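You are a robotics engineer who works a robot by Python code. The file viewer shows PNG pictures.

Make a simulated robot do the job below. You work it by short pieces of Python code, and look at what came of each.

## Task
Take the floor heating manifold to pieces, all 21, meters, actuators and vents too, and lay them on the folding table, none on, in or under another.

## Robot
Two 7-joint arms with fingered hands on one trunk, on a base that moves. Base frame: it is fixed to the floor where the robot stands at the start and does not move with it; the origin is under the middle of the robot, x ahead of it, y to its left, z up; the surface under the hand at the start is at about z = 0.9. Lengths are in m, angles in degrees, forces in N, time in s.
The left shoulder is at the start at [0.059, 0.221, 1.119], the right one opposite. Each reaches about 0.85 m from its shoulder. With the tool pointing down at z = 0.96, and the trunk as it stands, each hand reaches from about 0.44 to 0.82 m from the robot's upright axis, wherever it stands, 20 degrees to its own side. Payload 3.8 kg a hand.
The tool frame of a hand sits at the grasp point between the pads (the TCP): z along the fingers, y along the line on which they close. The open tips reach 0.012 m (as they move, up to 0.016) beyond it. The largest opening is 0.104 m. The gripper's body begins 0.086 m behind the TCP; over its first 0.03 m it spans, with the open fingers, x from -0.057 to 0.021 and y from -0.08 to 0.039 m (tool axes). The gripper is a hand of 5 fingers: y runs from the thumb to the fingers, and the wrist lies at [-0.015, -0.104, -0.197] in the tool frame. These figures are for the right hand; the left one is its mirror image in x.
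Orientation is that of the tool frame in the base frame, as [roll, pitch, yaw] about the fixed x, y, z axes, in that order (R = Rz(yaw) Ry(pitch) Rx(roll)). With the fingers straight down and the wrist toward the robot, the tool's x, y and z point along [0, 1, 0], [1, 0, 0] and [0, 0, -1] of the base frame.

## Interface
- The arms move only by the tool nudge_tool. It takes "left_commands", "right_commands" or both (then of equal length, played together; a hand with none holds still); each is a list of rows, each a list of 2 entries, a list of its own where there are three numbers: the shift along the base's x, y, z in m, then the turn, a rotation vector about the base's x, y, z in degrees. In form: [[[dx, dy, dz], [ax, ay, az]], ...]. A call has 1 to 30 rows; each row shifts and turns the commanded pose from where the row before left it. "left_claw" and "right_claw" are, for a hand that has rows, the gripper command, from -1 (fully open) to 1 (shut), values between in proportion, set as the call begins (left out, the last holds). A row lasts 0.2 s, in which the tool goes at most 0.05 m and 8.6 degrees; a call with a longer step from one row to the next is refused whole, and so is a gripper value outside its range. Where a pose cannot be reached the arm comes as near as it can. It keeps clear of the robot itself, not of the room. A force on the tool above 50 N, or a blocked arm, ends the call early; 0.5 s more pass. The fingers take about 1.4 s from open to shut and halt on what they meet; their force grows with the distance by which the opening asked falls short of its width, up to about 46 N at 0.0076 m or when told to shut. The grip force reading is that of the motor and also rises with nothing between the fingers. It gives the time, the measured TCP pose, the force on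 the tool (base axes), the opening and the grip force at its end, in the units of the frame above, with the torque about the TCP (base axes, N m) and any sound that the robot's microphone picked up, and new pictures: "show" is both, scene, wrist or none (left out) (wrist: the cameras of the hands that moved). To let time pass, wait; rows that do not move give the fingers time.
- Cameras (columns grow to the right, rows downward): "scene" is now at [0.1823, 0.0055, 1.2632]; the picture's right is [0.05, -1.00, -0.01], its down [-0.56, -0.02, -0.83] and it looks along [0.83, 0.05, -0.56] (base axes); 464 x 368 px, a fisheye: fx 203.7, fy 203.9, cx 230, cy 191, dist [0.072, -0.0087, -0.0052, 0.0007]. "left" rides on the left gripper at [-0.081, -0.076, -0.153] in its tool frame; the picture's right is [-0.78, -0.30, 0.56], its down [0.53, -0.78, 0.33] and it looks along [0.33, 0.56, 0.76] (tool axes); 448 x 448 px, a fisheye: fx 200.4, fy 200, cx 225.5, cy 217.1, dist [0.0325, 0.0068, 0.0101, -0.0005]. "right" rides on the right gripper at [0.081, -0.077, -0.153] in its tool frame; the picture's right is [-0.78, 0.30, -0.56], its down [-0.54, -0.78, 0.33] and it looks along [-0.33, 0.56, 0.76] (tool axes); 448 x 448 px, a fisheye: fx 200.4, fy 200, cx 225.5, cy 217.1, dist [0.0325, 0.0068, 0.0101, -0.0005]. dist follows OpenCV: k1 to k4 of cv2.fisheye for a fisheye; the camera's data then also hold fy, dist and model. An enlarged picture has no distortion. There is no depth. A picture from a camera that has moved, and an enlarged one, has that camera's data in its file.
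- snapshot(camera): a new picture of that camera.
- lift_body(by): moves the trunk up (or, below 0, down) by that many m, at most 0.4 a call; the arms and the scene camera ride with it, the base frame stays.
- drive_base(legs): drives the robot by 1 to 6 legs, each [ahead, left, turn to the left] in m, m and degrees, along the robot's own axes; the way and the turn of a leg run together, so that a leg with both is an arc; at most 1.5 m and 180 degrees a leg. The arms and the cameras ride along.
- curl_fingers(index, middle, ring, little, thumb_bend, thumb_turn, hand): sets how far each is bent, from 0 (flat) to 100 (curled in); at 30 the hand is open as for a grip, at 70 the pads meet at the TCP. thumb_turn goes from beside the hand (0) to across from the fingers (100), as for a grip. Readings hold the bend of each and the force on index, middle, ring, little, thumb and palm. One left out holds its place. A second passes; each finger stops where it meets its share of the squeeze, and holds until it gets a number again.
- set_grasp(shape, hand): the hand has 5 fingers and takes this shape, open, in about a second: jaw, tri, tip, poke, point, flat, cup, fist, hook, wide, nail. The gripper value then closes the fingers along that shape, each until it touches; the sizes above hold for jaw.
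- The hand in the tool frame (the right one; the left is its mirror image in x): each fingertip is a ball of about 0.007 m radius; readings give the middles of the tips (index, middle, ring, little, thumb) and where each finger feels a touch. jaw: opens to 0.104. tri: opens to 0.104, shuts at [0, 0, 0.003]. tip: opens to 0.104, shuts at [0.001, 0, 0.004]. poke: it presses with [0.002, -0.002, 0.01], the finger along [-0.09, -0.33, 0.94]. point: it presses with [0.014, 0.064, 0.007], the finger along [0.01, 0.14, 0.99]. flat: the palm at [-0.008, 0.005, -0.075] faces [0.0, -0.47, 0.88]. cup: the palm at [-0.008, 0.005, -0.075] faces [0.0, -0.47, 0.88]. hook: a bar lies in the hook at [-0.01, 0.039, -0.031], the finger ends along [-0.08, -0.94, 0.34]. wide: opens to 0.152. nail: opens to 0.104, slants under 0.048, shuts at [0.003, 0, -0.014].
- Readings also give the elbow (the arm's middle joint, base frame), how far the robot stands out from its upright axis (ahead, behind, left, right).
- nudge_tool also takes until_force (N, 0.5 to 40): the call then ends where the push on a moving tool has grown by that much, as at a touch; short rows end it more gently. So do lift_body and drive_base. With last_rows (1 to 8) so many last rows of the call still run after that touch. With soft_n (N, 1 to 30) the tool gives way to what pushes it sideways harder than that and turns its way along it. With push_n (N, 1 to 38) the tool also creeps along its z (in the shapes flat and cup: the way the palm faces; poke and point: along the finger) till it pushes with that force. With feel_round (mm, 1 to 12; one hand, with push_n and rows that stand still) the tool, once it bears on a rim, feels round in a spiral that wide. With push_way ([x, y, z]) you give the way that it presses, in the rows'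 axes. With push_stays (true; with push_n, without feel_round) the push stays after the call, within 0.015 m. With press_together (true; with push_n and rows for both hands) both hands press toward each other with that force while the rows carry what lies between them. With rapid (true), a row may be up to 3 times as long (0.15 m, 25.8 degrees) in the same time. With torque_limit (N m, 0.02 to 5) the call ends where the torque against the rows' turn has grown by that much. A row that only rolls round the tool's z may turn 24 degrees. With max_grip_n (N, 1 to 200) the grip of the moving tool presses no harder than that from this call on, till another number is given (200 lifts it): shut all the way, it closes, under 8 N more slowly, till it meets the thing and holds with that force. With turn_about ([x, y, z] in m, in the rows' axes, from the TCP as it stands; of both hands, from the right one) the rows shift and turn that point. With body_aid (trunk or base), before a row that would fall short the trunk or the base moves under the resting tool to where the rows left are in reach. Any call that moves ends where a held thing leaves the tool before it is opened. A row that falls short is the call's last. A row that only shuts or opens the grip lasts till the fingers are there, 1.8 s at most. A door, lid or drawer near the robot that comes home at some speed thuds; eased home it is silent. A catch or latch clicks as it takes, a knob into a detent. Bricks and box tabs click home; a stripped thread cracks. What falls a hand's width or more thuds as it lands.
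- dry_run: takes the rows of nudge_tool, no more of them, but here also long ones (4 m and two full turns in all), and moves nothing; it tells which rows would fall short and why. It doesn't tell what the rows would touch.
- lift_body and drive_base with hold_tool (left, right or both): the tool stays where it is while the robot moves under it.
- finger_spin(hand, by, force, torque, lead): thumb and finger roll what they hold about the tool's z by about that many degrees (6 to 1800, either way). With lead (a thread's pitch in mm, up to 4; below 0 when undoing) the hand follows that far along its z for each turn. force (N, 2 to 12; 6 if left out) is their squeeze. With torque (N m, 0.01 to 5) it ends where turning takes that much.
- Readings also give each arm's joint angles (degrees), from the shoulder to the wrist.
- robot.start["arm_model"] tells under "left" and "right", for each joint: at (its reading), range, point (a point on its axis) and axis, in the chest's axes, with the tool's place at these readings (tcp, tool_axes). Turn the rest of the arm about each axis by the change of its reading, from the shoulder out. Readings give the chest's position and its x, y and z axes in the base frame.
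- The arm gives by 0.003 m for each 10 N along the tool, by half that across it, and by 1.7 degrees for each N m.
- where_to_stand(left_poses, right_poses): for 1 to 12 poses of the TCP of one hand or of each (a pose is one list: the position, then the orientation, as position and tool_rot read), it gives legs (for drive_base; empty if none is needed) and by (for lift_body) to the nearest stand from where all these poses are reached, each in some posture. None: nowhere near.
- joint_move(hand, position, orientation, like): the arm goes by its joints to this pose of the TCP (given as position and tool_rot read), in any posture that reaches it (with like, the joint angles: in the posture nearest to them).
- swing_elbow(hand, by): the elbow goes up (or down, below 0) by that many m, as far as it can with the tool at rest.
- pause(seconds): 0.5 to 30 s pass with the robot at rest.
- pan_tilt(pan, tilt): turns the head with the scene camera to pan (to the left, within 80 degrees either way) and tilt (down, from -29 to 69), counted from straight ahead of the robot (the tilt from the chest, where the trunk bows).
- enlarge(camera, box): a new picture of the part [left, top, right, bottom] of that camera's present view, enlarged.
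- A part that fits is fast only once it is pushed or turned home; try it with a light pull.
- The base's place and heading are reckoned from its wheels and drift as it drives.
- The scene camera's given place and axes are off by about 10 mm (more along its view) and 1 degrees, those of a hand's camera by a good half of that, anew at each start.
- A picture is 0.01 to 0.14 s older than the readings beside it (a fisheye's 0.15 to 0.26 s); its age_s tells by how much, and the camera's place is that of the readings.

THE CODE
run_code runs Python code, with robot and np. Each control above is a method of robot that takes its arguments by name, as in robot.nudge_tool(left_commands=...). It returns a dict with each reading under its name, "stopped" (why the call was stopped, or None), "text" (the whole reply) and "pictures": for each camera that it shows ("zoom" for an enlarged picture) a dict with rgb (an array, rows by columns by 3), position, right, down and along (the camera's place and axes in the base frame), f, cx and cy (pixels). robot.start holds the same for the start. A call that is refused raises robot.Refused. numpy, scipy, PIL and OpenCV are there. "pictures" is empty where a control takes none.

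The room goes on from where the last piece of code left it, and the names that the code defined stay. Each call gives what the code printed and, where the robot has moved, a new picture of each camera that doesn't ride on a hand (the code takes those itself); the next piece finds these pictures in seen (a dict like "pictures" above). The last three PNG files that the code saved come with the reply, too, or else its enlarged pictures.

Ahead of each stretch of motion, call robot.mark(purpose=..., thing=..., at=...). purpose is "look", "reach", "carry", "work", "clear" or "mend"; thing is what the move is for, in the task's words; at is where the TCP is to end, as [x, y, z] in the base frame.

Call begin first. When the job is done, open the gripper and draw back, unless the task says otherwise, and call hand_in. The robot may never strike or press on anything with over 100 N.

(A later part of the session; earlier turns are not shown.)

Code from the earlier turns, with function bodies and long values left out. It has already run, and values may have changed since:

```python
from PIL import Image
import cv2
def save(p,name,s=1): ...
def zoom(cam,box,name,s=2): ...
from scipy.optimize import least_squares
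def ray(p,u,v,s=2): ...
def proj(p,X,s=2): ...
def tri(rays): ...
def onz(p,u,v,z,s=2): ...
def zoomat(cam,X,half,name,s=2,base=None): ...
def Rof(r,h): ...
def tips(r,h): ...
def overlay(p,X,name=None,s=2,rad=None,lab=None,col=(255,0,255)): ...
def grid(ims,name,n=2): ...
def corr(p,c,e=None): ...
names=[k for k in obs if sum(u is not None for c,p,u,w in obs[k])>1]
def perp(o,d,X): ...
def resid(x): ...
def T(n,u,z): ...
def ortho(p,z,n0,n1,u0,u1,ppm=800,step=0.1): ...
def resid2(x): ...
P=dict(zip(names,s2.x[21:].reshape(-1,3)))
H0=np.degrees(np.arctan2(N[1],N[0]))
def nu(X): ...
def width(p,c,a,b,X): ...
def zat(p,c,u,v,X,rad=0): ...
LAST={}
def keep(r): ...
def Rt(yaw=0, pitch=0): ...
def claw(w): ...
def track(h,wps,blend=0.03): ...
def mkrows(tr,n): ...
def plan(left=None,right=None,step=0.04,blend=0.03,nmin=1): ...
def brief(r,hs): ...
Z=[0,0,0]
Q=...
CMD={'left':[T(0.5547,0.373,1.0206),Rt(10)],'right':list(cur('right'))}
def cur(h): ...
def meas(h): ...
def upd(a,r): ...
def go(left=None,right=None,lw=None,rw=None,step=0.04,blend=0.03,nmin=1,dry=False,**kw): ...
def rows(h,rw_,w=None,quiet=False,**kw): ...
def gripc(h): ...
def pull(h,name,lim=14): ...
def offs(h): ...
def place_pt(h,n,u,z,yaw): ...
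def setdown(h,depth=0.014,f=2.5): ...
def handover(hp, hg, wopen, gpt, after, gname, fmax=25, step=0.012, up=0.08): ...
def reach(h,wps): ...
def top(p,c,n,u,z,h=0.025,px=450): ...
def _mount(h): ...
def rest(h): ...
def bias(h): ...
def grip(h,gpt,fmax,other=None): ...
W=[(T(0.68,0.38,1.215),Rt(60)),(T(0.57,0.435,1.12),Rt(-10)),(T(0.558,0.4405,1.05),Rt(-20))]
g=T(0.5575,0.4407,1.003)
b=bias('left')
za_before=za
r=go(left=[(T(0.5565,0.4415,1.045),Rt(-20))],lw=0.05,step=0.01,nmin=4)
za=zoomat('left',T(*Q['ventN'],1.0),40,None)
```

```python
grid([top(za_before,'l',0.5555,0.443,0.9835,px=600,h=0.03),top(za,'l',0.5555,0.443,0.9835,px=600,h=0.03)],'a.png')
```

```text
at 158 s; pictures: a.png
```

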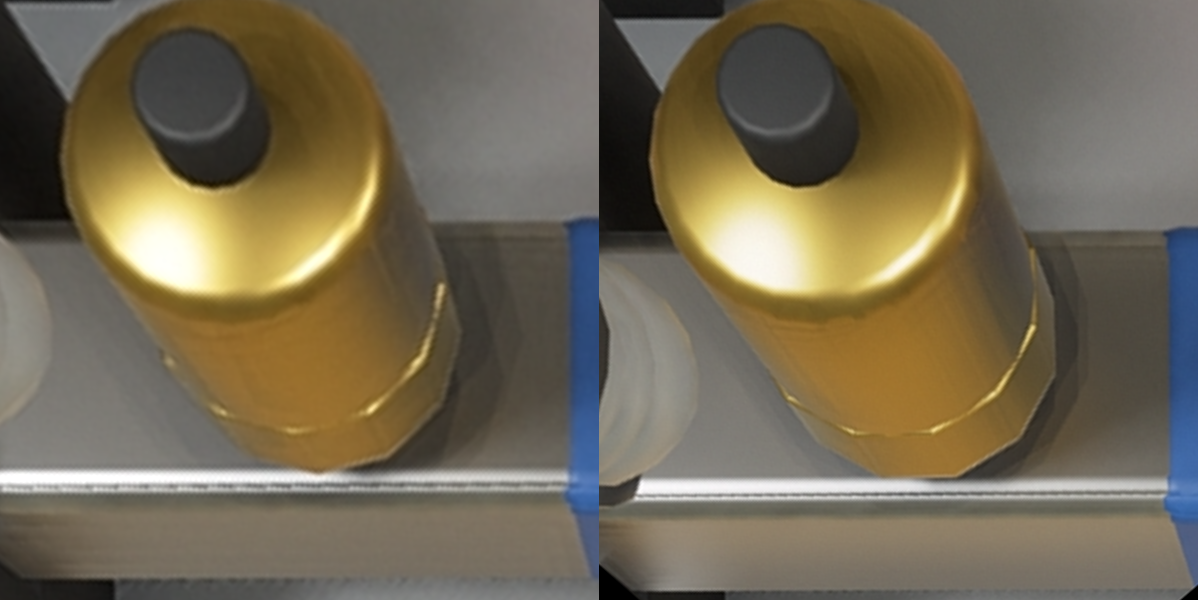

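```python
def centre_tool(h,rad):
    t=np.array(LAST[h+'_fingertips'])[[0,1,4],:2]; rr_=np.array([rad+0.0055,rad+0.0055,rad+0.0055])
    s=least_squares(lambda x:np.linalg.norm(t-x[:2],axis=1)-rr_-x[2],[0,0,0]); return s.x
def yawof(h):
    Rm=Rof(LAST,h); return (np.degrees(np.arctan2(Rm[1,1],Rm[0,1]))-H0+180)%360-180
def line(h,tag=''):
    r=LAST; print(tag,'t=%.1f'%r['t'],r['stopped'] and r['stopped'][:70],nu(meas(h)[0]),'yaw %.1f'%yawof(h),'F',r[h+'_ft_force'],'Tz',r[h+'_torque'][2],'w',r[h+'_gripper_width'],r[h+'_finger forces'][:5],np.array(r[h+'_fingertips'])[[0,1,4],:2].ravel(),r.get('heard',''))
g=T(0.5555,0.4415,1.003); b=bias('left')
robot.mark(purpose='reach',thing='air vent',at=list(g))
r=go(left=[(g+b,Rt(-20))],step=0.015)
r=grip('left',g,12); line('left'); c=centre_tool('left',0.0135); print(c)
robot.mark(purpose='work',thing='air vent',at=list(g))
for i in range(3):
    ta=meas('left')[1]@np.array([c[0],c[1],0])
    r=rows('left',[([0,0,0.00005],[0,0,6])]*5,quiet=True,torque_limit=0.3,turn_about=[float(v) for v in ta]); line('left',i); print([x for x in r['text'].split('\n') if 'heard' in x])
    if r['stopped'] or abs(r['left_fingertips'][4][0])>0.005 or np.hypot(*r['left_ft_force'][:2])>7: break
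zb=zoomat('scene',T(*Q['ventN'],1.0),24,'b.png')
```

```text
t=159.0 stop=None
  left nuz=[0.5541 0.442  1.004 ] yaw=-20.1 F=[-0.2, -0.1, -0.5] T=[-0.02, -0.01, -0.03] w=0.0493 gf=0.1 ff=[0.1, 0.0, 0.0, 0.0, 0.0, 0.0]
  left joints allow a turn about the tool's z of: [110.0, -110.0]
t=160.7 stop=None
  left nuz=[0.5549 0.4409 1.0022] yaw=-20.1 F=[-0.7, -1.2, 0.5] T=[0.0, 0.0, 0.0] w=0.0230 gf=8.3 ff=[3.1, 4.6, 0.1, 0.0, 6.9, 0.1]
  left_mean force: [0.21, -0.57, 0.2] | left_touch: [[-0.0051, 0.0126, 0.0044], [0.0072, 0.0136, 0.0047], -, -, [0.0012, -0.0138, 0.0028]] | right_mean force: [-0.03, -0.27, -0.42] | left joints allow a turn about the tool's z of: [110.0, -110.0]
  grip [0.5517 0.4371 0.9989] corr [ 0.0012 -0.0012  0.0006]
 t=160.7 None [0.5549 0.4409 1.0022] yaw -20.1 F [-0.7, -1.2, 0.5] Tz 0.0 w 0.023 [3.1, 4.6, 0.1, 0.0, 6.9] [-0.009   0.0156  0.0093  0.0172 -0.0003 -0.0189] pop
[ 0.0016 -0.0001 -0.0001]
0 t=162.2 None [0.557  0.4389 1.0033] yaw 9.9 F [-2.0, -3.1, -0.4] Tz -0.11 w 0.0211 [5.2, 7.0, 0.0, 0.1, 9.2] [-0.0095  0.0126  0.0083  0.0187 -0.0009 -0.018 ] pop
[]
  !! cmd-meas left [-0.0027  0.0038 -0.0018]
1 t=163.5 None [0.5598 0.4373 1.0065] yaw 39.6 F [3.1, -7.8, -1.1] Tz -0.14 w 0.0192 [3.4, 8.4, 0.1, 0.1, 8.7] [-0.0086  0.012   0.0091  0.0191 -0.0024 -0.0159] pop
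[]
at 164 s; pictures: scene, b.png
```

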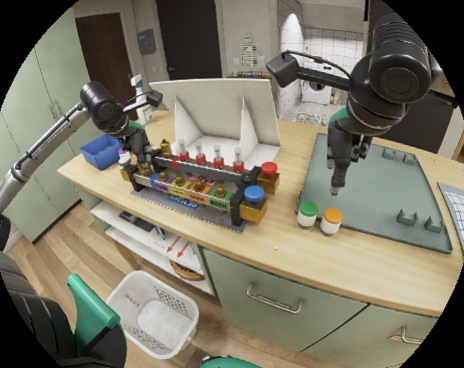

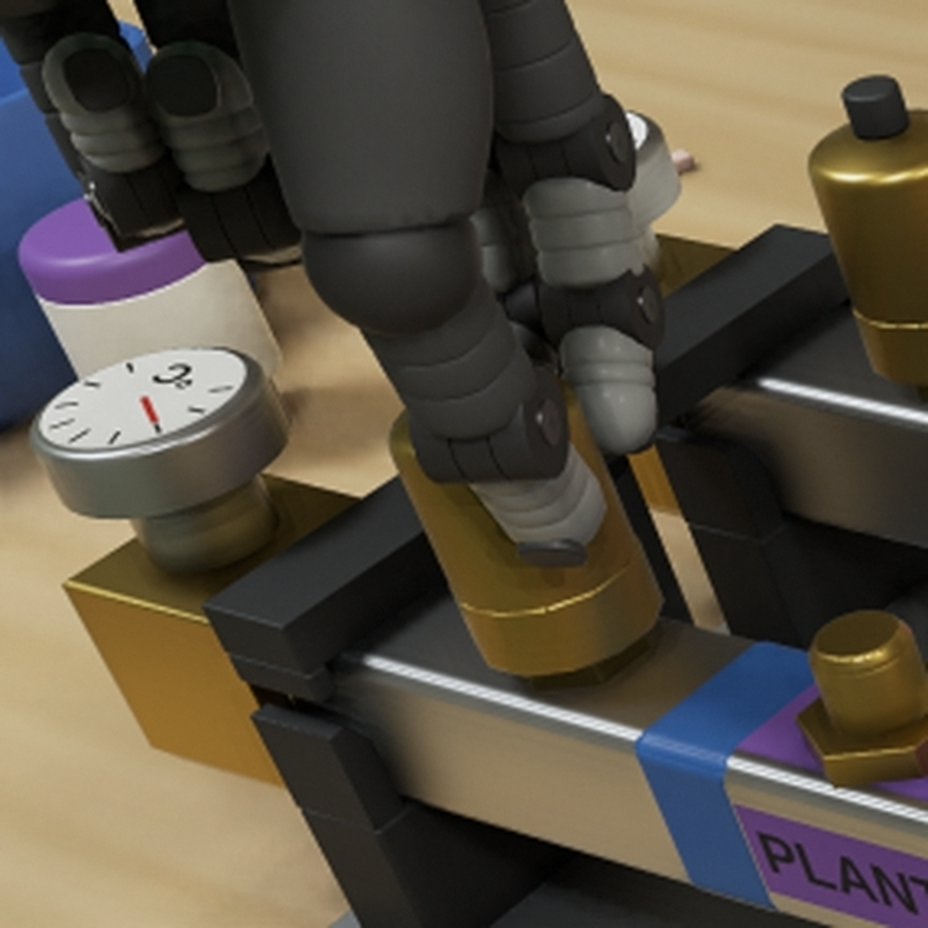

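```python
_k=keep
def keep(r):
    LAST.pop('heard',None); return _k(r)
def crop(p,c,X,half=0.02,px=450):
    q=corr(p,c); u,v=proj(q,X,1)[0]; s=half*q['f']/((X-q['position'])@q['along'])
    M=np.array([[px/2/s,0,px/2-u*px/2/s],[0,px/2/s,px/2-v*px/2/s]]); return Image.fromarray(cv2.warpAffine(p['rgb'],M,(px,px),flags=cv2.INTER_CUBIC))
Xv=T(0.5555,0.4415,0.982)
v1=zoomat('scene',Xv,12,None); w1=zoomat('left',Xv,30,None)
F=np.array(LAST['left_ft_force'])*[1,1,0]
c=centre_tool('left',0.0135); print(c); ta=meas('left')[1]@np.array([c[0],c[1],0])
r=rows('left',[(F*0.0004,[0,0,3])]+[(Z,[0,0,3])]*3+[(Z,Z)],quiet=True,torque_limit=0.3,turn_about=[float(v) for v in ta]); line('left')
v2=zoomat('scene',Xv,12,None); w2=zoomat('left',Xv,30,None)
grid([crop(v1,'s',Xv),crop(v2,'s',Xv),top(w1,'l',0.5555,0.443,0.9835),top(w2,'l',0.5555,0.443,0.9835)],'a.png')
```

```text
[ 0.0062  0.0007 -0.0003]
  !! cmd-meas left [-0.0051  0.0021 -0.0021]
 t=164.6 None [0.5644 0.4365 1.0068] yaw 51.5 F [3.0, -4.4, -1.1] Tz -0.13 w 0.0179 [0.4, 9.7, 0.1, 0.0, 8.9] [-0.0086  0.0093  0.0085  0.0185  0.0002 -0.0159]
at 165 s; pictures: scene, a.png
```

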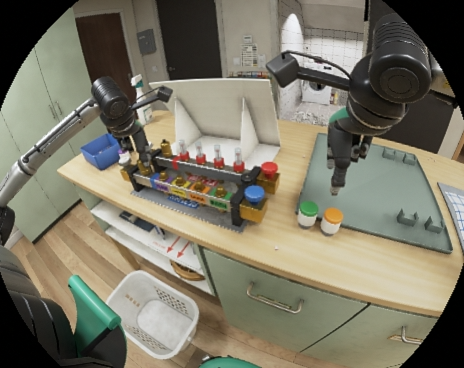

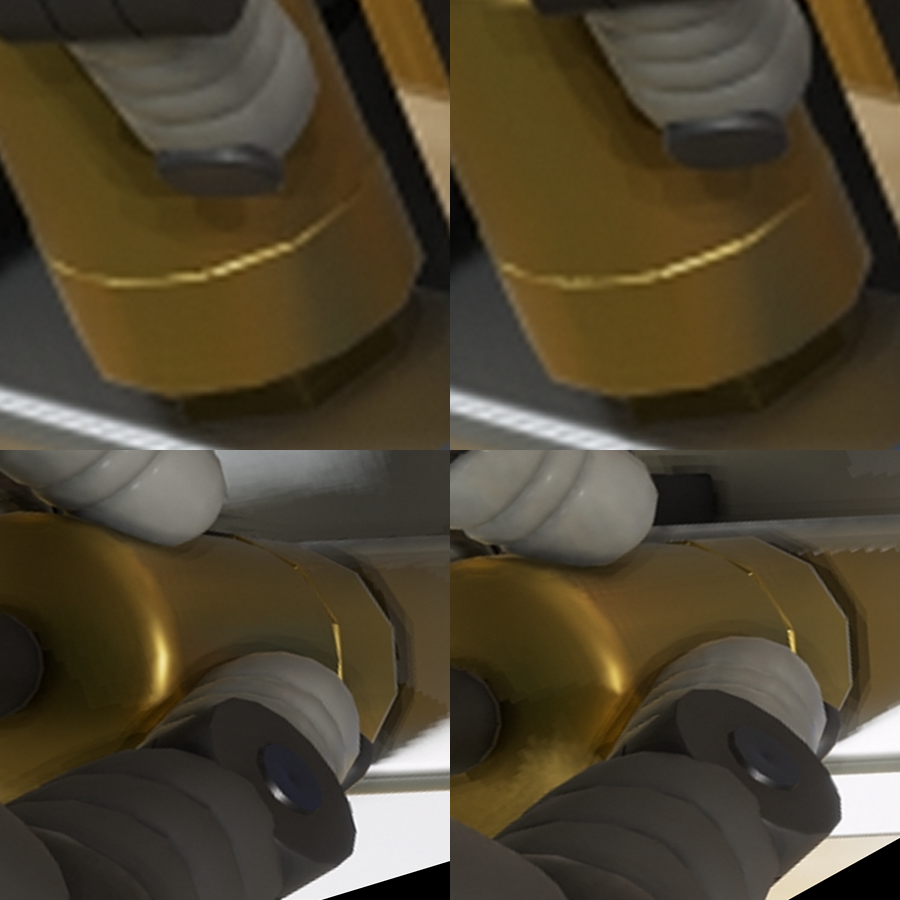

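```python
r=rows('left',[([0,0,0.001],Z)]*7,until_force=6); line('left')
v2=zoomat('scene',Xv,20,'a.png')
```

```text
t=166.4 stop=stopped in row 7 (left hand): the force on the tool changed by as much as was asked; the commanded pose now lies on the row's line, as far along as the tool got
  left nuz=[0.5642 0.4377 1.0075] yaw=51.9 F=[2.7, -3.7, -3.0] T=[-0.04, -0.03, -0.03] w=0.0176 gf=11.7 ff=[0.5, 9.5, 0.1, 0.0, 9.1, 0.0]
  left_touch: [[-0.0016, 0.0079, 0.0035], [0.0084, 0.0146, 0.0046], -, -, [0.0025, -0.0113, 0.0026]] | left joints allow a turn about the tool's z of: [180.0, -90.0] | stopped in row 7 (left hand): the force on the tool changed by as much as was asked; the commanded pose now lies on the row's line, as far along as the tool got
 t=166.4 stopped in row 7 (left hand): the force on the tool changed by as much [0.5642 0.4377 1.0075] yaw 51.9 F [2.7, -3.7, -3.0] Tz -0.03 w 0.0176 [0.5, 9.5, 0.1, 0.0, 9.1] [-0.0086  0.0093  0.0085  0.0185 -0.0009 -0.0156]
at 166 s; pictures: scene, a.png
```

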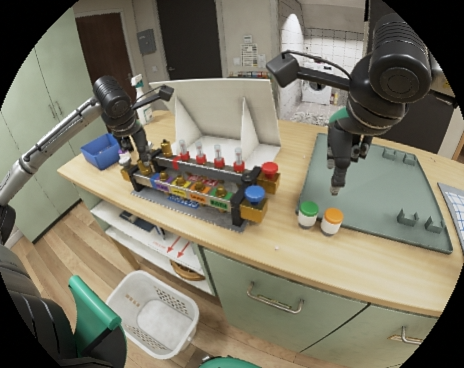

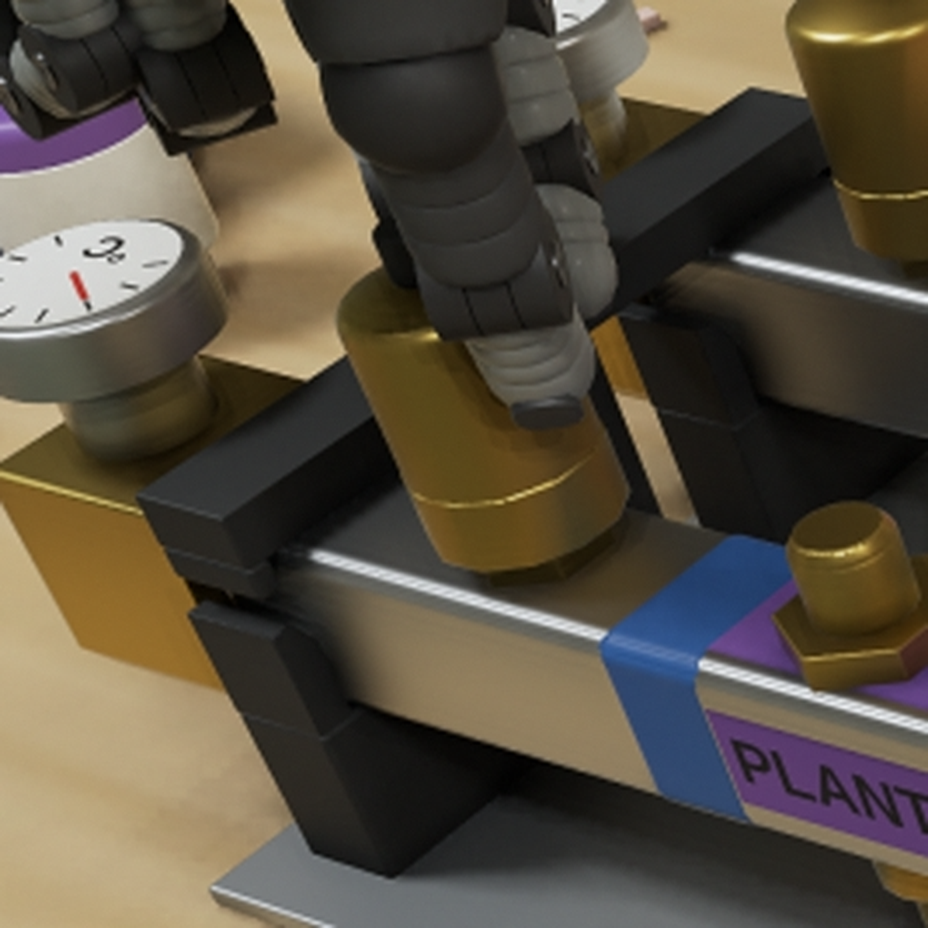

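```python
g=T(0.5555,0.4412,0.9825)
robot.mark(purpose='reach',thing='air vent',at=list(g))
CMD['left']=list(meas('left'))
r=rows('left',[(Z,Z)]*2,w=0.046,quiet=True)
CMD['left']=list(rest('left'))
r=go(left=[(T(0.5555,0.4412,1.003),Rt(30)),(T(0.5555,0.4412,1.0),Rt(-20)),(g,Rt(-30))],step=0.04,blend=0)
print(nu(rest('left')[0]))
za=zoomat('left',g,45,None); overlay(corr(za,'l'),np.vstack([tips(LAST,'left'),T(0.5555,0.4412,1.0245)]),'a.png')
zb=zoomat('scene',g+[0,0,0.01],24,'b.png')
```

```text
t=171.5 stop=None
  left nuz=[0.5539 0.4428 0.984 ] yaw=-30.0 F=[0.1, -1.0, 1.1] T=[0.0, -0.01, 0.01] w=0.0457 gf=0.1 ff=[0.0, 0.0, 0.1, 0.0, 0.1, 0.0]
  left joints allow a turn about the tool's z of: [110.0, -120.0]
[0.5539 0.4435 0.9842]
at 172 s; pictures: scene, a.png, b.png
```

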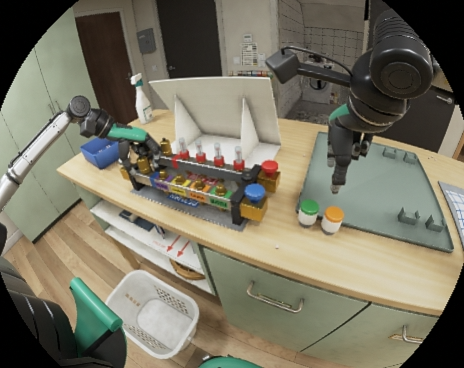

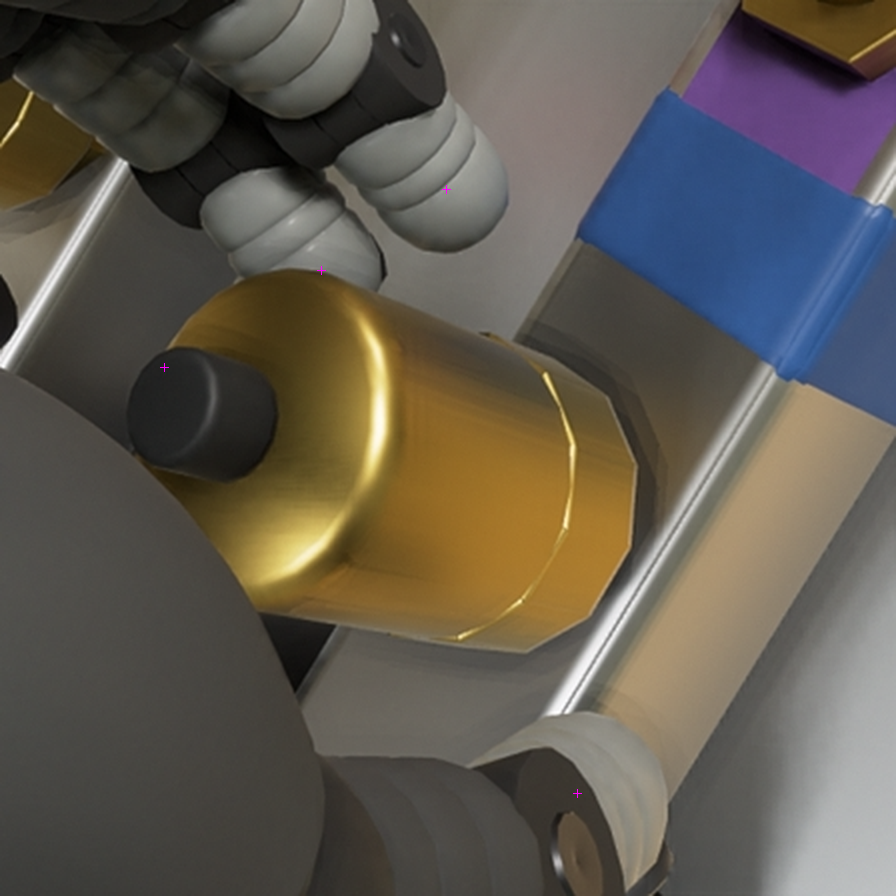

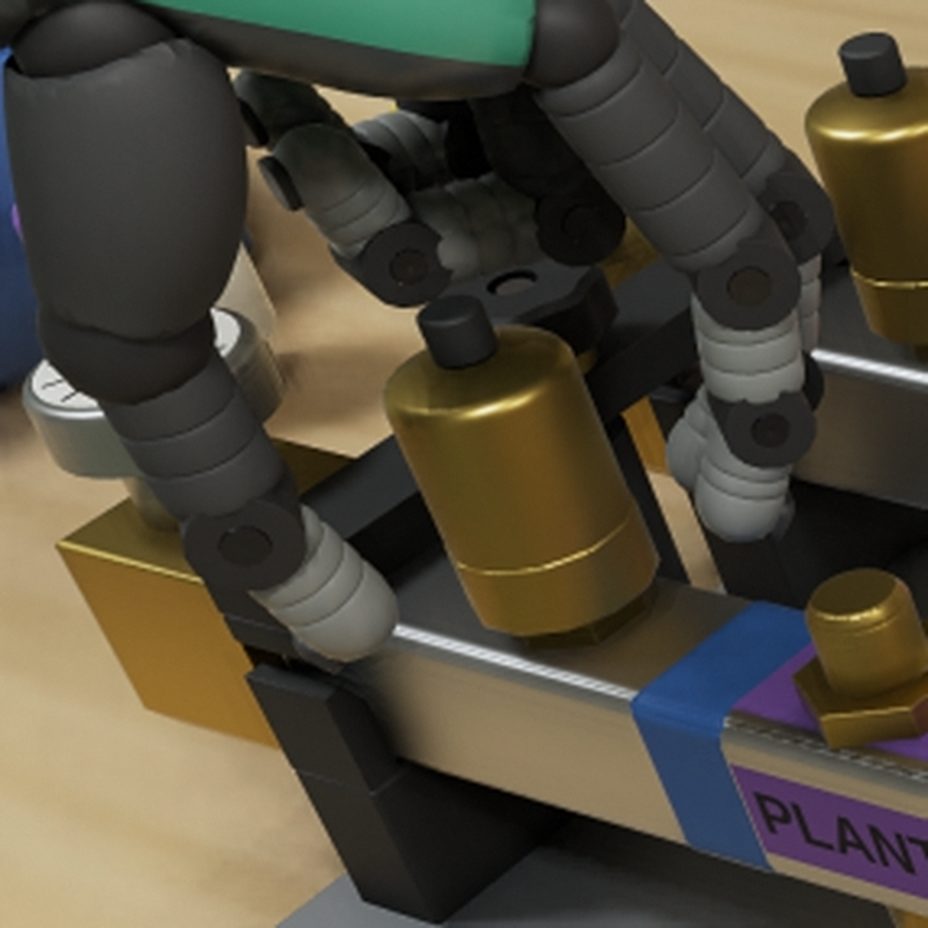

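```python
def fitring(p,c,pts,z):
    X=np.array([nu(onz(corr(p,c),u,v,z))[:2] for u,v in pts])
    s=least_squares(lambda x:np.linalg.norm(X-x[:2],axis=1)-x[2],[*X.mean(0)+[0,0.008],0.0135]).x
    ang=np.degrees(np.arctan2(X[:,1]-s[1],X[:,0]-s[0])); return s,ang,ang%30
print(fitring(za,'l',[(546,372),(572,445),(567,527),(521,601),(458,638)],0.9835))
print(fitring(za,'l',[(607,395),(636,466),(633,545),(590,615),(527,652)],0.973))
print(nu(onz(corr(za,'l'),170,408,1.0245)))
S2=robot.snapshot(camera='scene')['pictures']['scene']
q1=zoomat('scene',T(0.6,0.2,0.98),42,None,base=S2); q2=zoomat('scene',T(0.55,0.47,0.95),30,None,base=S2)
PP=np.array([P[k] for k in names])
overlay(corr(q1,'s'),PP,'a.png',lab=names); overlay(corr(q2,'s'),PP,'b.png',lab=names); print(LAST['robot x, y, heading'],LAST['chest position'])
```

```text
(array([0.5553, 0.4439, 0.0149]), array([-105.9877, -135.8798, -164.7256,  164.3906,  135.4617]), array([14.0123, 14.1202, 15.2744, 14.3906, 15.4617]))
(array([0.554 , 0.4436, 0.0147]), array([-103.8922, -134.8847, -164.0986,  165.1977,  134.9905]), array([16.1078, 15.1153, 15.9014, 15.1977, 14.9905]))
[0.5528 0.4434 1.0245]
[0.0891, -0.0646, -19.5] [0.1099, -0.0748, 1.1185]
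at 172 s; pictures: a.png, b.png
```

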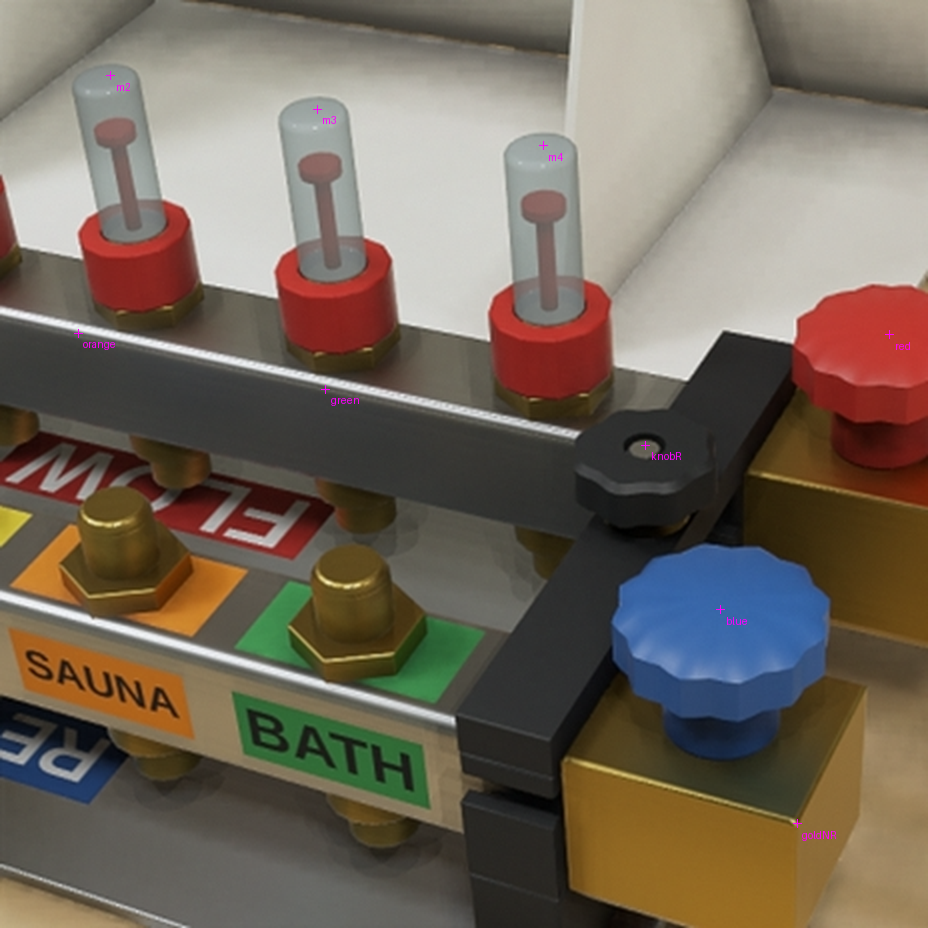

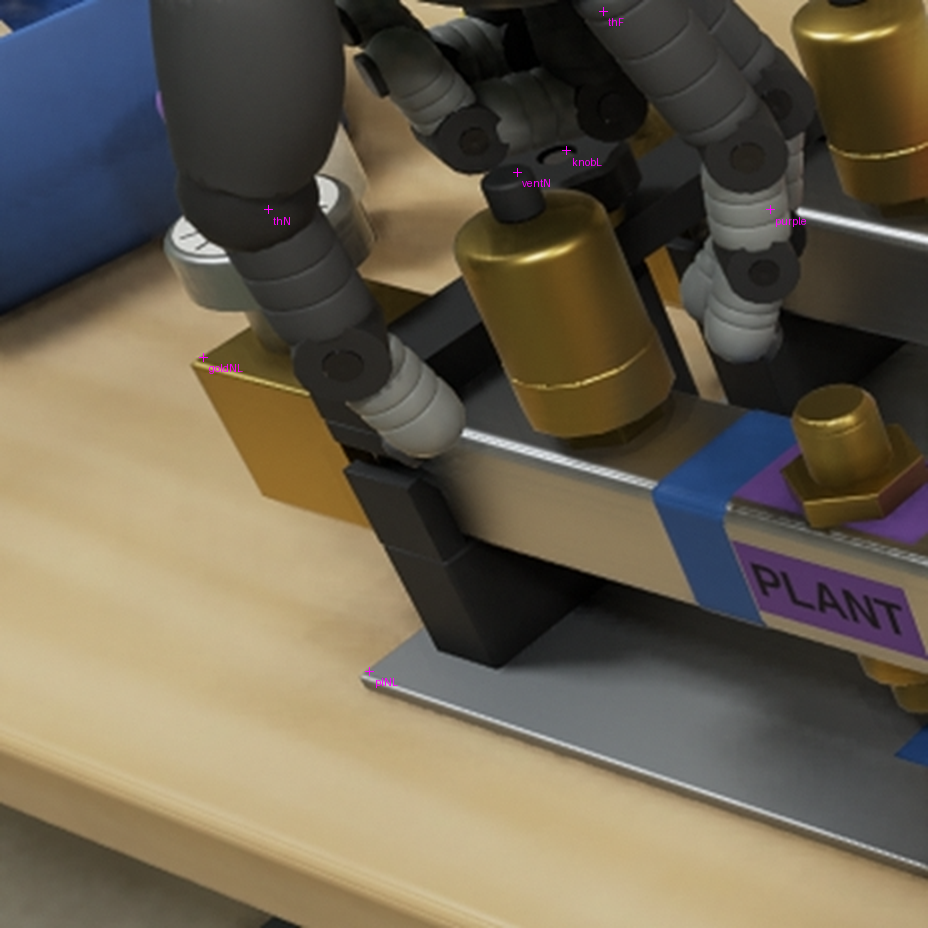

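```python
g=T(0.5545,0.4432,0.9822)
r=grip('left',g,32); line('left'); c=centre_tool('left',0.014); print(c)
robot.mark(purpose='work',thing='air vent',at=list(g))
def stable(h,c0):
    t=np.array(LAST[h+'_fingertips']); ff=LAST[h+'_finger forces']
    return abs(t[4,0])<0.005 and abs(t[0,1]-t[1,1])<0.0065 and np.hypot(*LAST[h+'_ft_force'][:2])<9 and min(ff[0],ff[1])>1.5
for i in range(8):
    ta=meas('left')[1]@np.array([c[0],c[1],0])
    r=rows('left',[(Z,[0,0,3 if i<4 else 5])]*2,quiet=True,torque_limit=0.45,turn_about=[float(v) for v in ta]); line('left',i)
    if r['stopped'] or not stable('left',c) or abs(r['left_torque'][2])>0.6: break
v2=zoomat('scene',Xv,20,'a.png')
```

```text
t=173.2 stop=None
  left nuz=[0.5542 0.443  0.9814] yaw=-29.8 F=[-2.0, -0.7, -0.4] T=[0.02, -0.01, 0.08] w=0.0190 gf=32.1 ff=[12.1, 14.2, 0.0, 0.2, 24.4, 0.0]
  left_mean force: [-0.12, -0.24, -0.12] | left_touch: [[-0.0069, 0.013, 0.0042], [0.0072, 0.0158, 0.0046], -, -, [-0.0005, -0.0128, 0.0034]] | right_mean force: [-0.06, 0.07, 0.05] | left joints allow a turn about the tool's z of: [110.0, -120.0]
  grip [0.5513 0.4381 0.9778] corr [ 0.0006 -0.0003 -0.002 ]
 t=173.2 None [0.5542 0.443  0.9814] yaw -29.8 F [-2.0, -0.7, -0.4] Tz 0.08 w 0.019 [12.1, 14.2, 0.0, 0.2, 24.4] [-0.0082  0.0168  0.0076  0.0196 -0.0032 -0.0168] 
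[ 0.0027  0.0013 -0.0005]
0 t=174.1 None [0.5533 0.4418 0.9827] yaw -24.3 F [-3.6, -2.0, 0.7] Tz -0.01 w 0.0179 [9.9, 13.4, 0.0, 0.0, 23.6] [-0.009   0.0156  0.0086  0.0178 -0.0005 -0.0167] 
1 t=175.0 None [0.5534 0.4404 0.9813] yaw -18.0 F [-5.5, -1.0, -0.6] Tz -0.04 w 0.0178 [12.0, 18.6, 0.0, 0.0, 30.2] [-0.0092  0.0145  0.0069  0.019   0.0004 -0.0168] 
2 t=175.9 None [0.5541 0.4386 0.9826] yaw -12.3 F [-8.7, -0.6, -0.2] Tz -0.11 w 0.017 [14.5, 16.4, 0.0, 0.1, 30.8] [-0.0078  0.0136  0.0069  0.019   0.003  -0.0164] 
3 t=176.7 None [0.5559 0.4415 0.9817] yaw -6.4 F [-1.2, -1.1, -0.5] Tz -0.01 w 0.0176 [14.2, 15.1, 0.0, 0.0, 27.4] [-0.0075  0.0161  0.0102  0.0172 -0.0057 -0.0163]
at 177 s; pictures: scene, a.png
```

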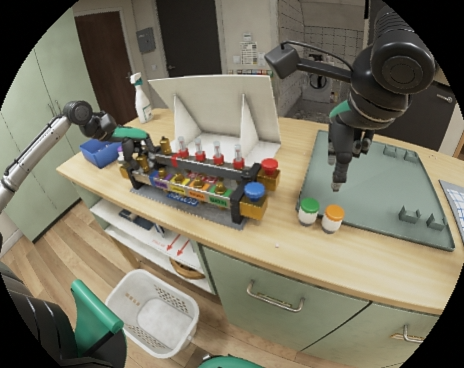

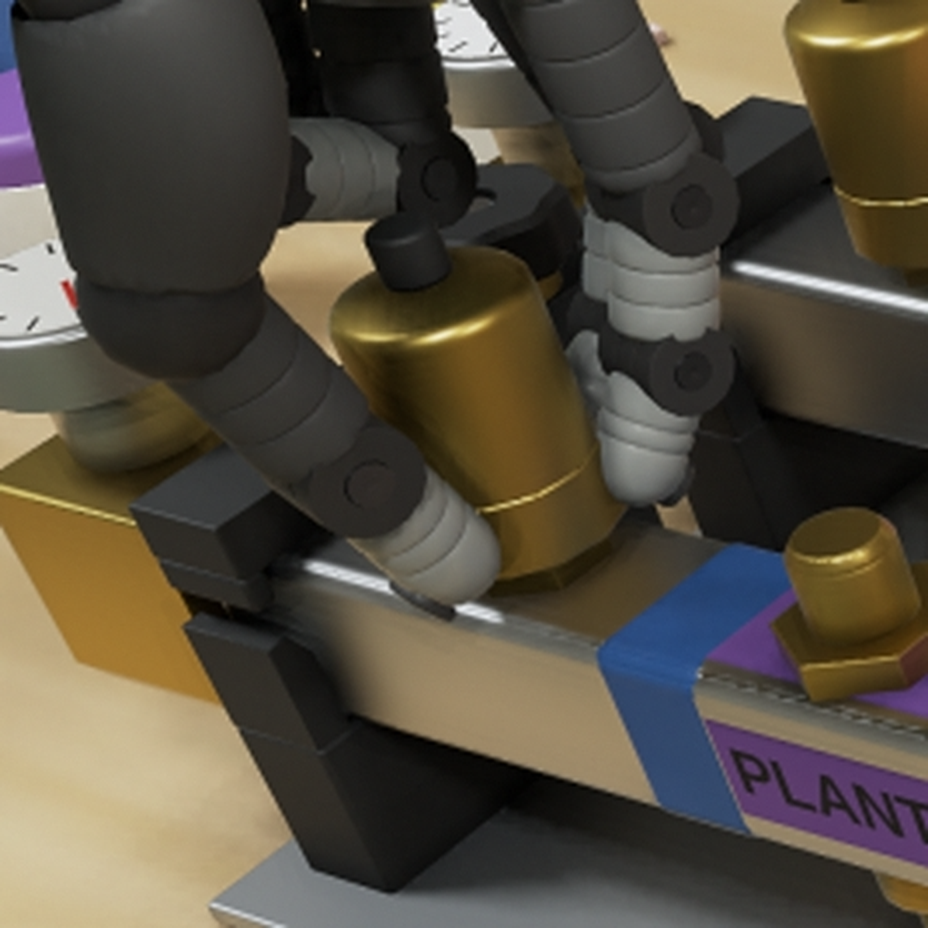

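```python
r=rows('left',[(Z,Z)]*2,w=0,max_grip_n=9,quiet=True); line('left'); c=centre_tool('left',0.014); print(c)
for i in range(2):
    ta=meas('left')[1]@np.array([c[0],c[1],0])
    r=rows('left',[([0,0,0.00004],[0,0,8])]*4,quiet=True,torque_limit=0.3,turn_about=[float(v) for v in ta]); line('left',i)
    if r['stopped'] or np.hypot(*LAST['left_ft_force'][:2])>7: break
v2=zoomat('scene',Xv,20,'a.png')
```

```text
t=177.4 None [0.5559 0.4406 0.9826] yaw -6.3 F [-2.1, -2.0, -0.2] Tz 0.02 w 0.0204 [2.8, 5.7, 0.0, 0.0, 10.1] [-0.0092  0.0161  0.0095  0.0182 -0.0018 -0.0177] 
[ 0.002   0.0008 -0.0006]
0 t=178.8 None [0.5572 0.4404 0.982 ] yaw 26.0 F [-1.9, -3.6, 0.4] Tz -0.02 w 0.0214 [1.6, 4.9, 0.0, 0.0, 7.7] [-0.0084  0.015   0.009   0.0189  0.0007 -0.0183] 
1 t=179.9 None [0.5598 0.4413 0.9819] yaw 58.2 F [3.0, -2.5, 0.3] Tz -0.01 w 0.021 [2.2, 5.8, 0.0, 0.0, 7.9] [-0.0087  0.0158  0.0094  0.0205  0.0002 -0.018 ]
at 180 s; pictures: scene, a.png
```

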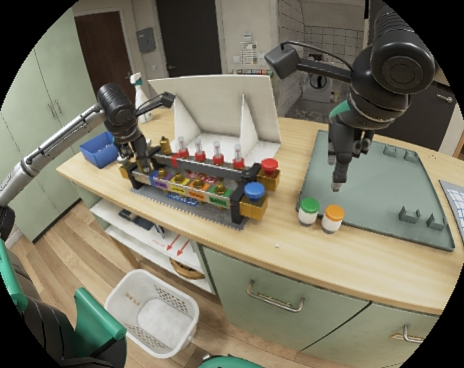

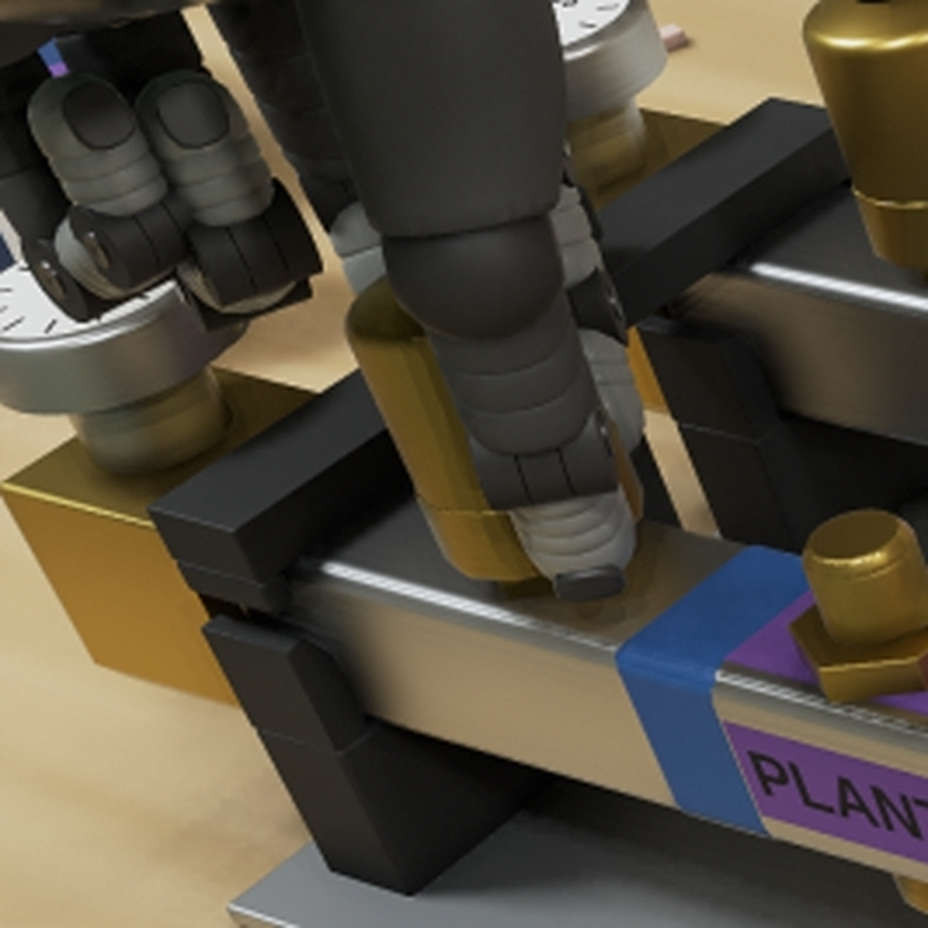

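```python
r=rows('left',[([0,0,0.001],Z)]*5,until_force=3.5,quiet=True); line('left'); print(nu(cur('left')[0]),LAST['left_joint angles'], LAST['robot x, y, heading'])
for y0,y1 in((-60,100),(-90,120),(-75,130)):
    g=T(0.556,0.4425,1.005)
    print(y0,y1,reach('left',[(g,Rt(20)),(g,Rt(y0)),(g,Rt(20)),(g,Rt(y1))]))
```

```text
t=181.2 stopped in row 4 (left hand): the force on the tool changed by as much [0.56   0.4415 0.9822] yaw 58.2 F [2.0, -2.8, -1.1] Tz -0.06 w 0.0205 [2.0, 5.3, 0.1, 0.1, 7.9] [-0.0087  0.0158  0.0094  0.0188  0.0001 -0.0185] 
[0.56   0.4415 0.9822] [110.5, 92.2, -86.8, 117.9, 58.7, -96.8, 78.9] [0.0891, -0.0646, -19.5]
-60 100 ok
-90 120 ok
-75 130 ok
at 181 s; pictures: scene
```

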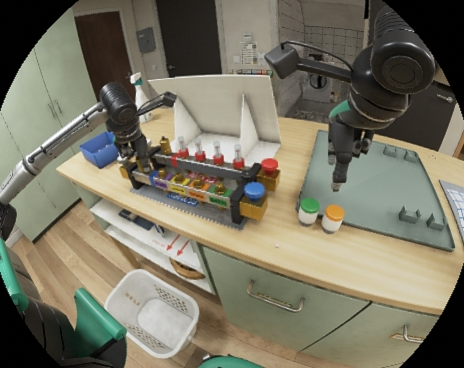

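```python
def cyaw(h):
    Rm=CMD[h][1]; return (np.degrees(np.arctan2(Rm[1,1],Rm[0,1]))-H0+180)%360-180
def rollrows(deg,mx):
    n=int(np.ceil(abs(deg)/mx))+1; w=np.ones(n); w[0]=w[-1]=0.5; w=w/w.sum()*deg
    return [(Z,[0,0,float(a)]) for a in w]
def rollax(h,rws):
    # turn about the commanded tool axis
    ax=-CMD[h][1][:,2]; return [(d,ax*t[2]) for d,t in rws]
def regrip(h,g,y0,wopen,f,pre=None):
    rw_=[(Z,Z)]*2+(pre or [])+rollax(h,rollrows(y0-cyaw(h),20))
    r=rows(h,rw_,w=wopen,quiet=True)
    d=np.clip(g-rest(h)[0],-0.006,0.006)
    r=rows(h,[(d,Z)]+[(Z,Z)]*5,w=0,max_grip_n=f,quiet=True); line(h,'grip')
def stroke(h,y1,rate=14,lift=0.003):
    r=rows(h,rollax(h,rollrows(y1-cyaw(h),rate)),quiet=True); line(h,'turn')
    if r['stopped']: return None
    f0=r[h+'_ft_force'][2]
    r=rows(h,[([0,0,lift/2],Z)]*2+[(Z,Z)]*2,quiet=True); mf=r.get(h+'_mean force'); line(h,'pull'); print('   mean',mf)
    return mf[2]>-1.3
CMD['left'][1]=Rt(cyaw('left'))
g=T(0.556,0.4425,1.004)
regrip('left',g,-55,0.044,9,pre=[([0,0,0.011],Z),(T(-0.003,0.001,0.011),Z)]); print(centre_tool('left',0.0135))
free=stroke('left',90); print(free,centre_tool('left',0.0135))
v2=zoomat('scene',Xv,20,'a.png')
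```

```text
grip t=186.8 None [0.5558 0.4415 1.0031] yaw -55.3 F [-1.5, 0.5, -0.7] Tz -0.03 w 0.019 [5.2, 4.0, 0.0, 0.0, 9.0] [-0.0096  0.0144  0.0088  0.0169  0.     -0.0207] 
[ 0.0019 -0.0013  0.0005]
turn t=190.7 None [0.5574 0.4435 1.0048] yaw 89.9 F [8.3, 3.3, 1.9] Tz -0.02 w 0.0207 [8.2, 6.5, 0.0, 0.1, 7.7] [-0.0104  0.0171  0.0094  0.0185 -0.0022 -0.0193] 
pull t=191.5 None [0.5574 0.4426 1.0065] yaw 89.9 F [4.3, 2.1, -5.0] Tz 0.0 w 0.0184 [6.2, 5.5, 0.0, 0.1, 7.0] [-0.0107  0.0156  0.0094  0.0185 -0.0006 -0.019 ] 
   mean [4.48, 2.84, -4.35]
False [0.0017 0.0005 0.0006]
at 192 s; pictures: scene, a.png
```

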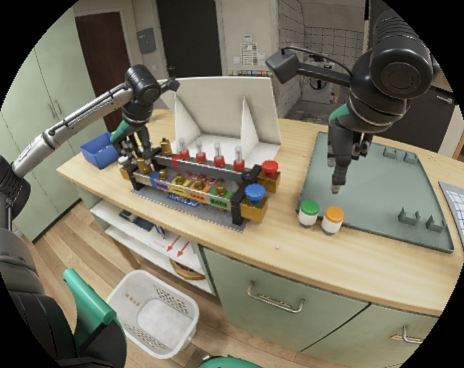

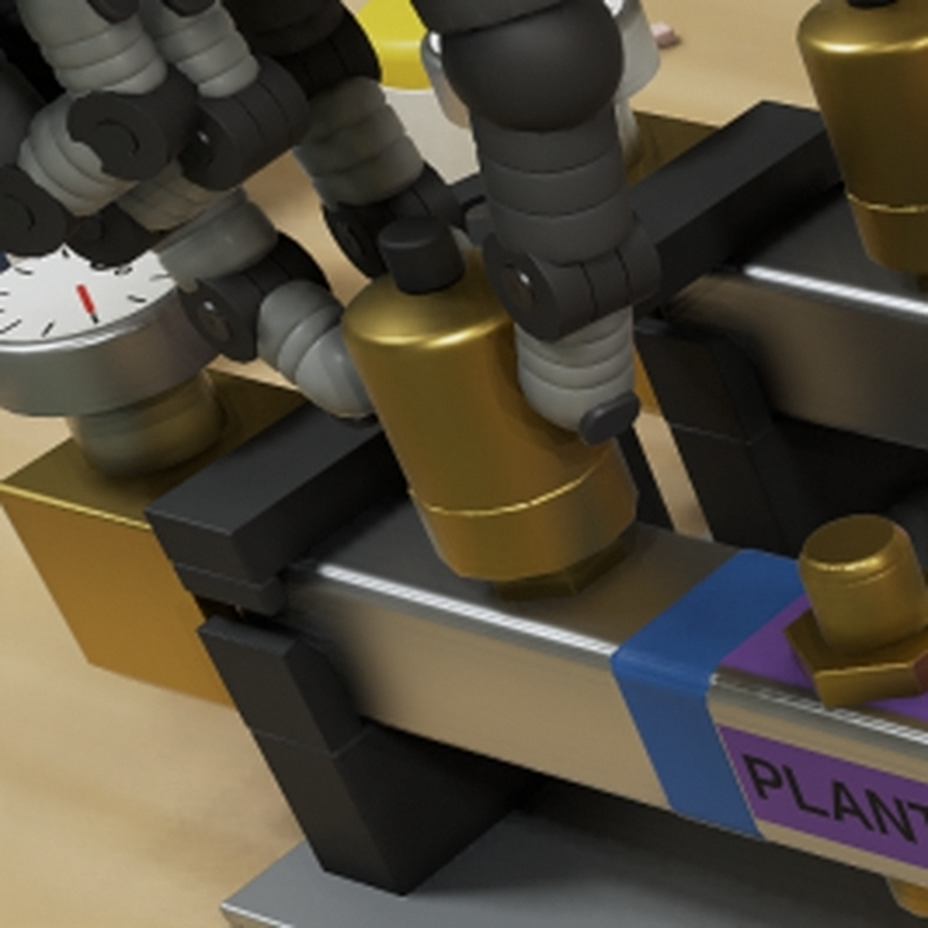

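```python
def unscrew(h,y0,y1,wopen,f,maxn=6,lift=0.003,rate=14,dz=0.0006):
    for i in range(maxn):
        F=np.array(LAST.get(h+'_mean force',LAST[h+'_ft_force']))*[1,1,0]
        d=np.clip(F*0.00025,-0.002,0.002)+[0,0,-lift+dz]
        r=rows(h,[(d,Z),(Z,Z)]+rollax(h,rollrows(y0-cyaw(h),20)),w=wopen,quiet=True)
        if r['stopped']: line(h,'back'); return None
        r=rows(h,[(Z,Z)]*4,w=0,max_grip_n=f,quiet=True); line(h,'grip %d'%i)
        fr=stroke(h,y1,rate,lift)
        if fr or fr is None: return fr
        if LAST[h+'_gripper_width']<0.007 or np.hypot(*LAST[h+'_ft_force'][:2])>11: print('check!'); return None
    return False
free=unscrew('left',-55,90,0.042,9,maxn=4); print(free)
v2=zoomat('scene',Xv,20,'a.png')
```

```text
grip 0 t=197.3 None [0.5566 0.4405 1.0051] yaw -55.4 F [3.0, -1.3, 1.3] Tz 0.01 w 0.0202 [3.4, 4.9, 0.0, 0.1, 5.6] [-0.0086  0.0148  0.0082  0.0148 -0.0005 -0.0225] 
turn t=201.3 None [0.5549 0.4445 1.0053] yaw 90.0 F [1.0, 4.3, 0.6] Tz -0.01 w 0.0189 [5.7, 6.9, 0.0, 0.0, 6.8] [-0.009   0.0163  0.0073  0.0158 -0.001  -0.02  ] 
pull t=202.1 None [0.555  0.4446 1.0054] yaw 90.0 F [0.1, 3.3, -3.4] Tz -0.03 w 0.0188 [5.0, 6.3, 0.1, 0.0, 7.1] [-0.009   0.0163  0.0073  0.0158 -0.0014 -0.0208] 
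   mean [-0.36, 3.3, -3.36]
grip 1 t=206.7 None [0.5559 0.4436 1.0045] yaw -55.0 F [-0.2, 1.9, -0.5] Tz -0.01 w 0.0206 [3.9, 3.3, 0.0, 0.1, 8.9] [-0.0092  0.0158  0.0088  0.0167  0.     -0.0199] 
turn t=210.0 None [0.5572 0.4439 1.0051] yaw 89.9 F [-1.5, 0.9, 1.1] Tz 0.02 w 0.0202 [5.3, 4.5, 0.1, 0.0, 7.9] [-0.0089  0.0164  0.0084  0.0168  0.     -0.0199] 
pull t=210.9 None [0.557  0.4443 1.0055] yaw 89.8 F [0.8, -1.5, -6.2] Tz -0.04 w 0.0195 [4.7, 3.4, 0.1, 0.1, 7.7] [-0.0089  0.0164  0.0088  0.0172  0.     -0.0199] 
   mean [0.73, -1.4, -5.14]
grip 2 t=215.5 None [0.557  0.4424 1.0051] yaw -55.2 F [-0.8, 0.5, 0.5] Tz -0.04 w 0.0233 [3.7, 4.0, 0.0, 0.0, 7.8] [-0.0081  0.0173  0.0089  0.0164 -0.0002 -0.0201] 
turn t=218.5 None [0.555  0.4446 1.0059] yaw 89.7 F [0.6, -0.9, 1.0] Tz -0.02 w 0.022 [4.4, 4.6, 0.0, 0.0, 8.5] [-0.0099  0.0168  0.0089  0.0164 -0.0002 -0.0201] 
pull t=219.4 None [0.5564 0.444  1.0085] yaw 89.7 F [-1.4, -0.4, -5.1] Tz -0.05 w 0.0217 [3.5, 4.1, 0.1, 0.0, 8.0] [-0.0099  0.0168  0.0089  0.0164 -0.0002 -0.0201] 
   mean [-0.86, -0.49, -4.74]
grip 3 t=224.0 None [0.5564 0.4428 1.0061] yaw -55.1 F [-0.4, 0.9, -0.1] Tz -0.01 w 0.0212 [3.9, 4.0, 0.1, 0.0, 8.8] [-0.0087  0.0166  0.0092  0.0167  0.     -0.0202] 
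turn t=227.0 None [0.5571 0.4438 1.0075] yaw 89.9 F [0.2, 1.0, 0.5] Tz -0.05 w 0.02 [4.6, 4.8, 0.0, 0.1, 6.9] [-0.0092  0.017   0.0092  0.0167  0.0008 -0.0197] 
pull t=228.0 None [0.5568 0.4433 1.0087] yaw 89.7 F [-1.4, 0.4, -5.1] Tz -0.03 w 0.0197 [4.8, 4.7, 0.0, 0.0, 7.8] [-0.0078  0.0174  0.0092  0.0167  0.0005 -0.02  ] 
   mean [-1.18, 1.22, -3.76]
False
at 228 s; pictures: scene, a.png
```

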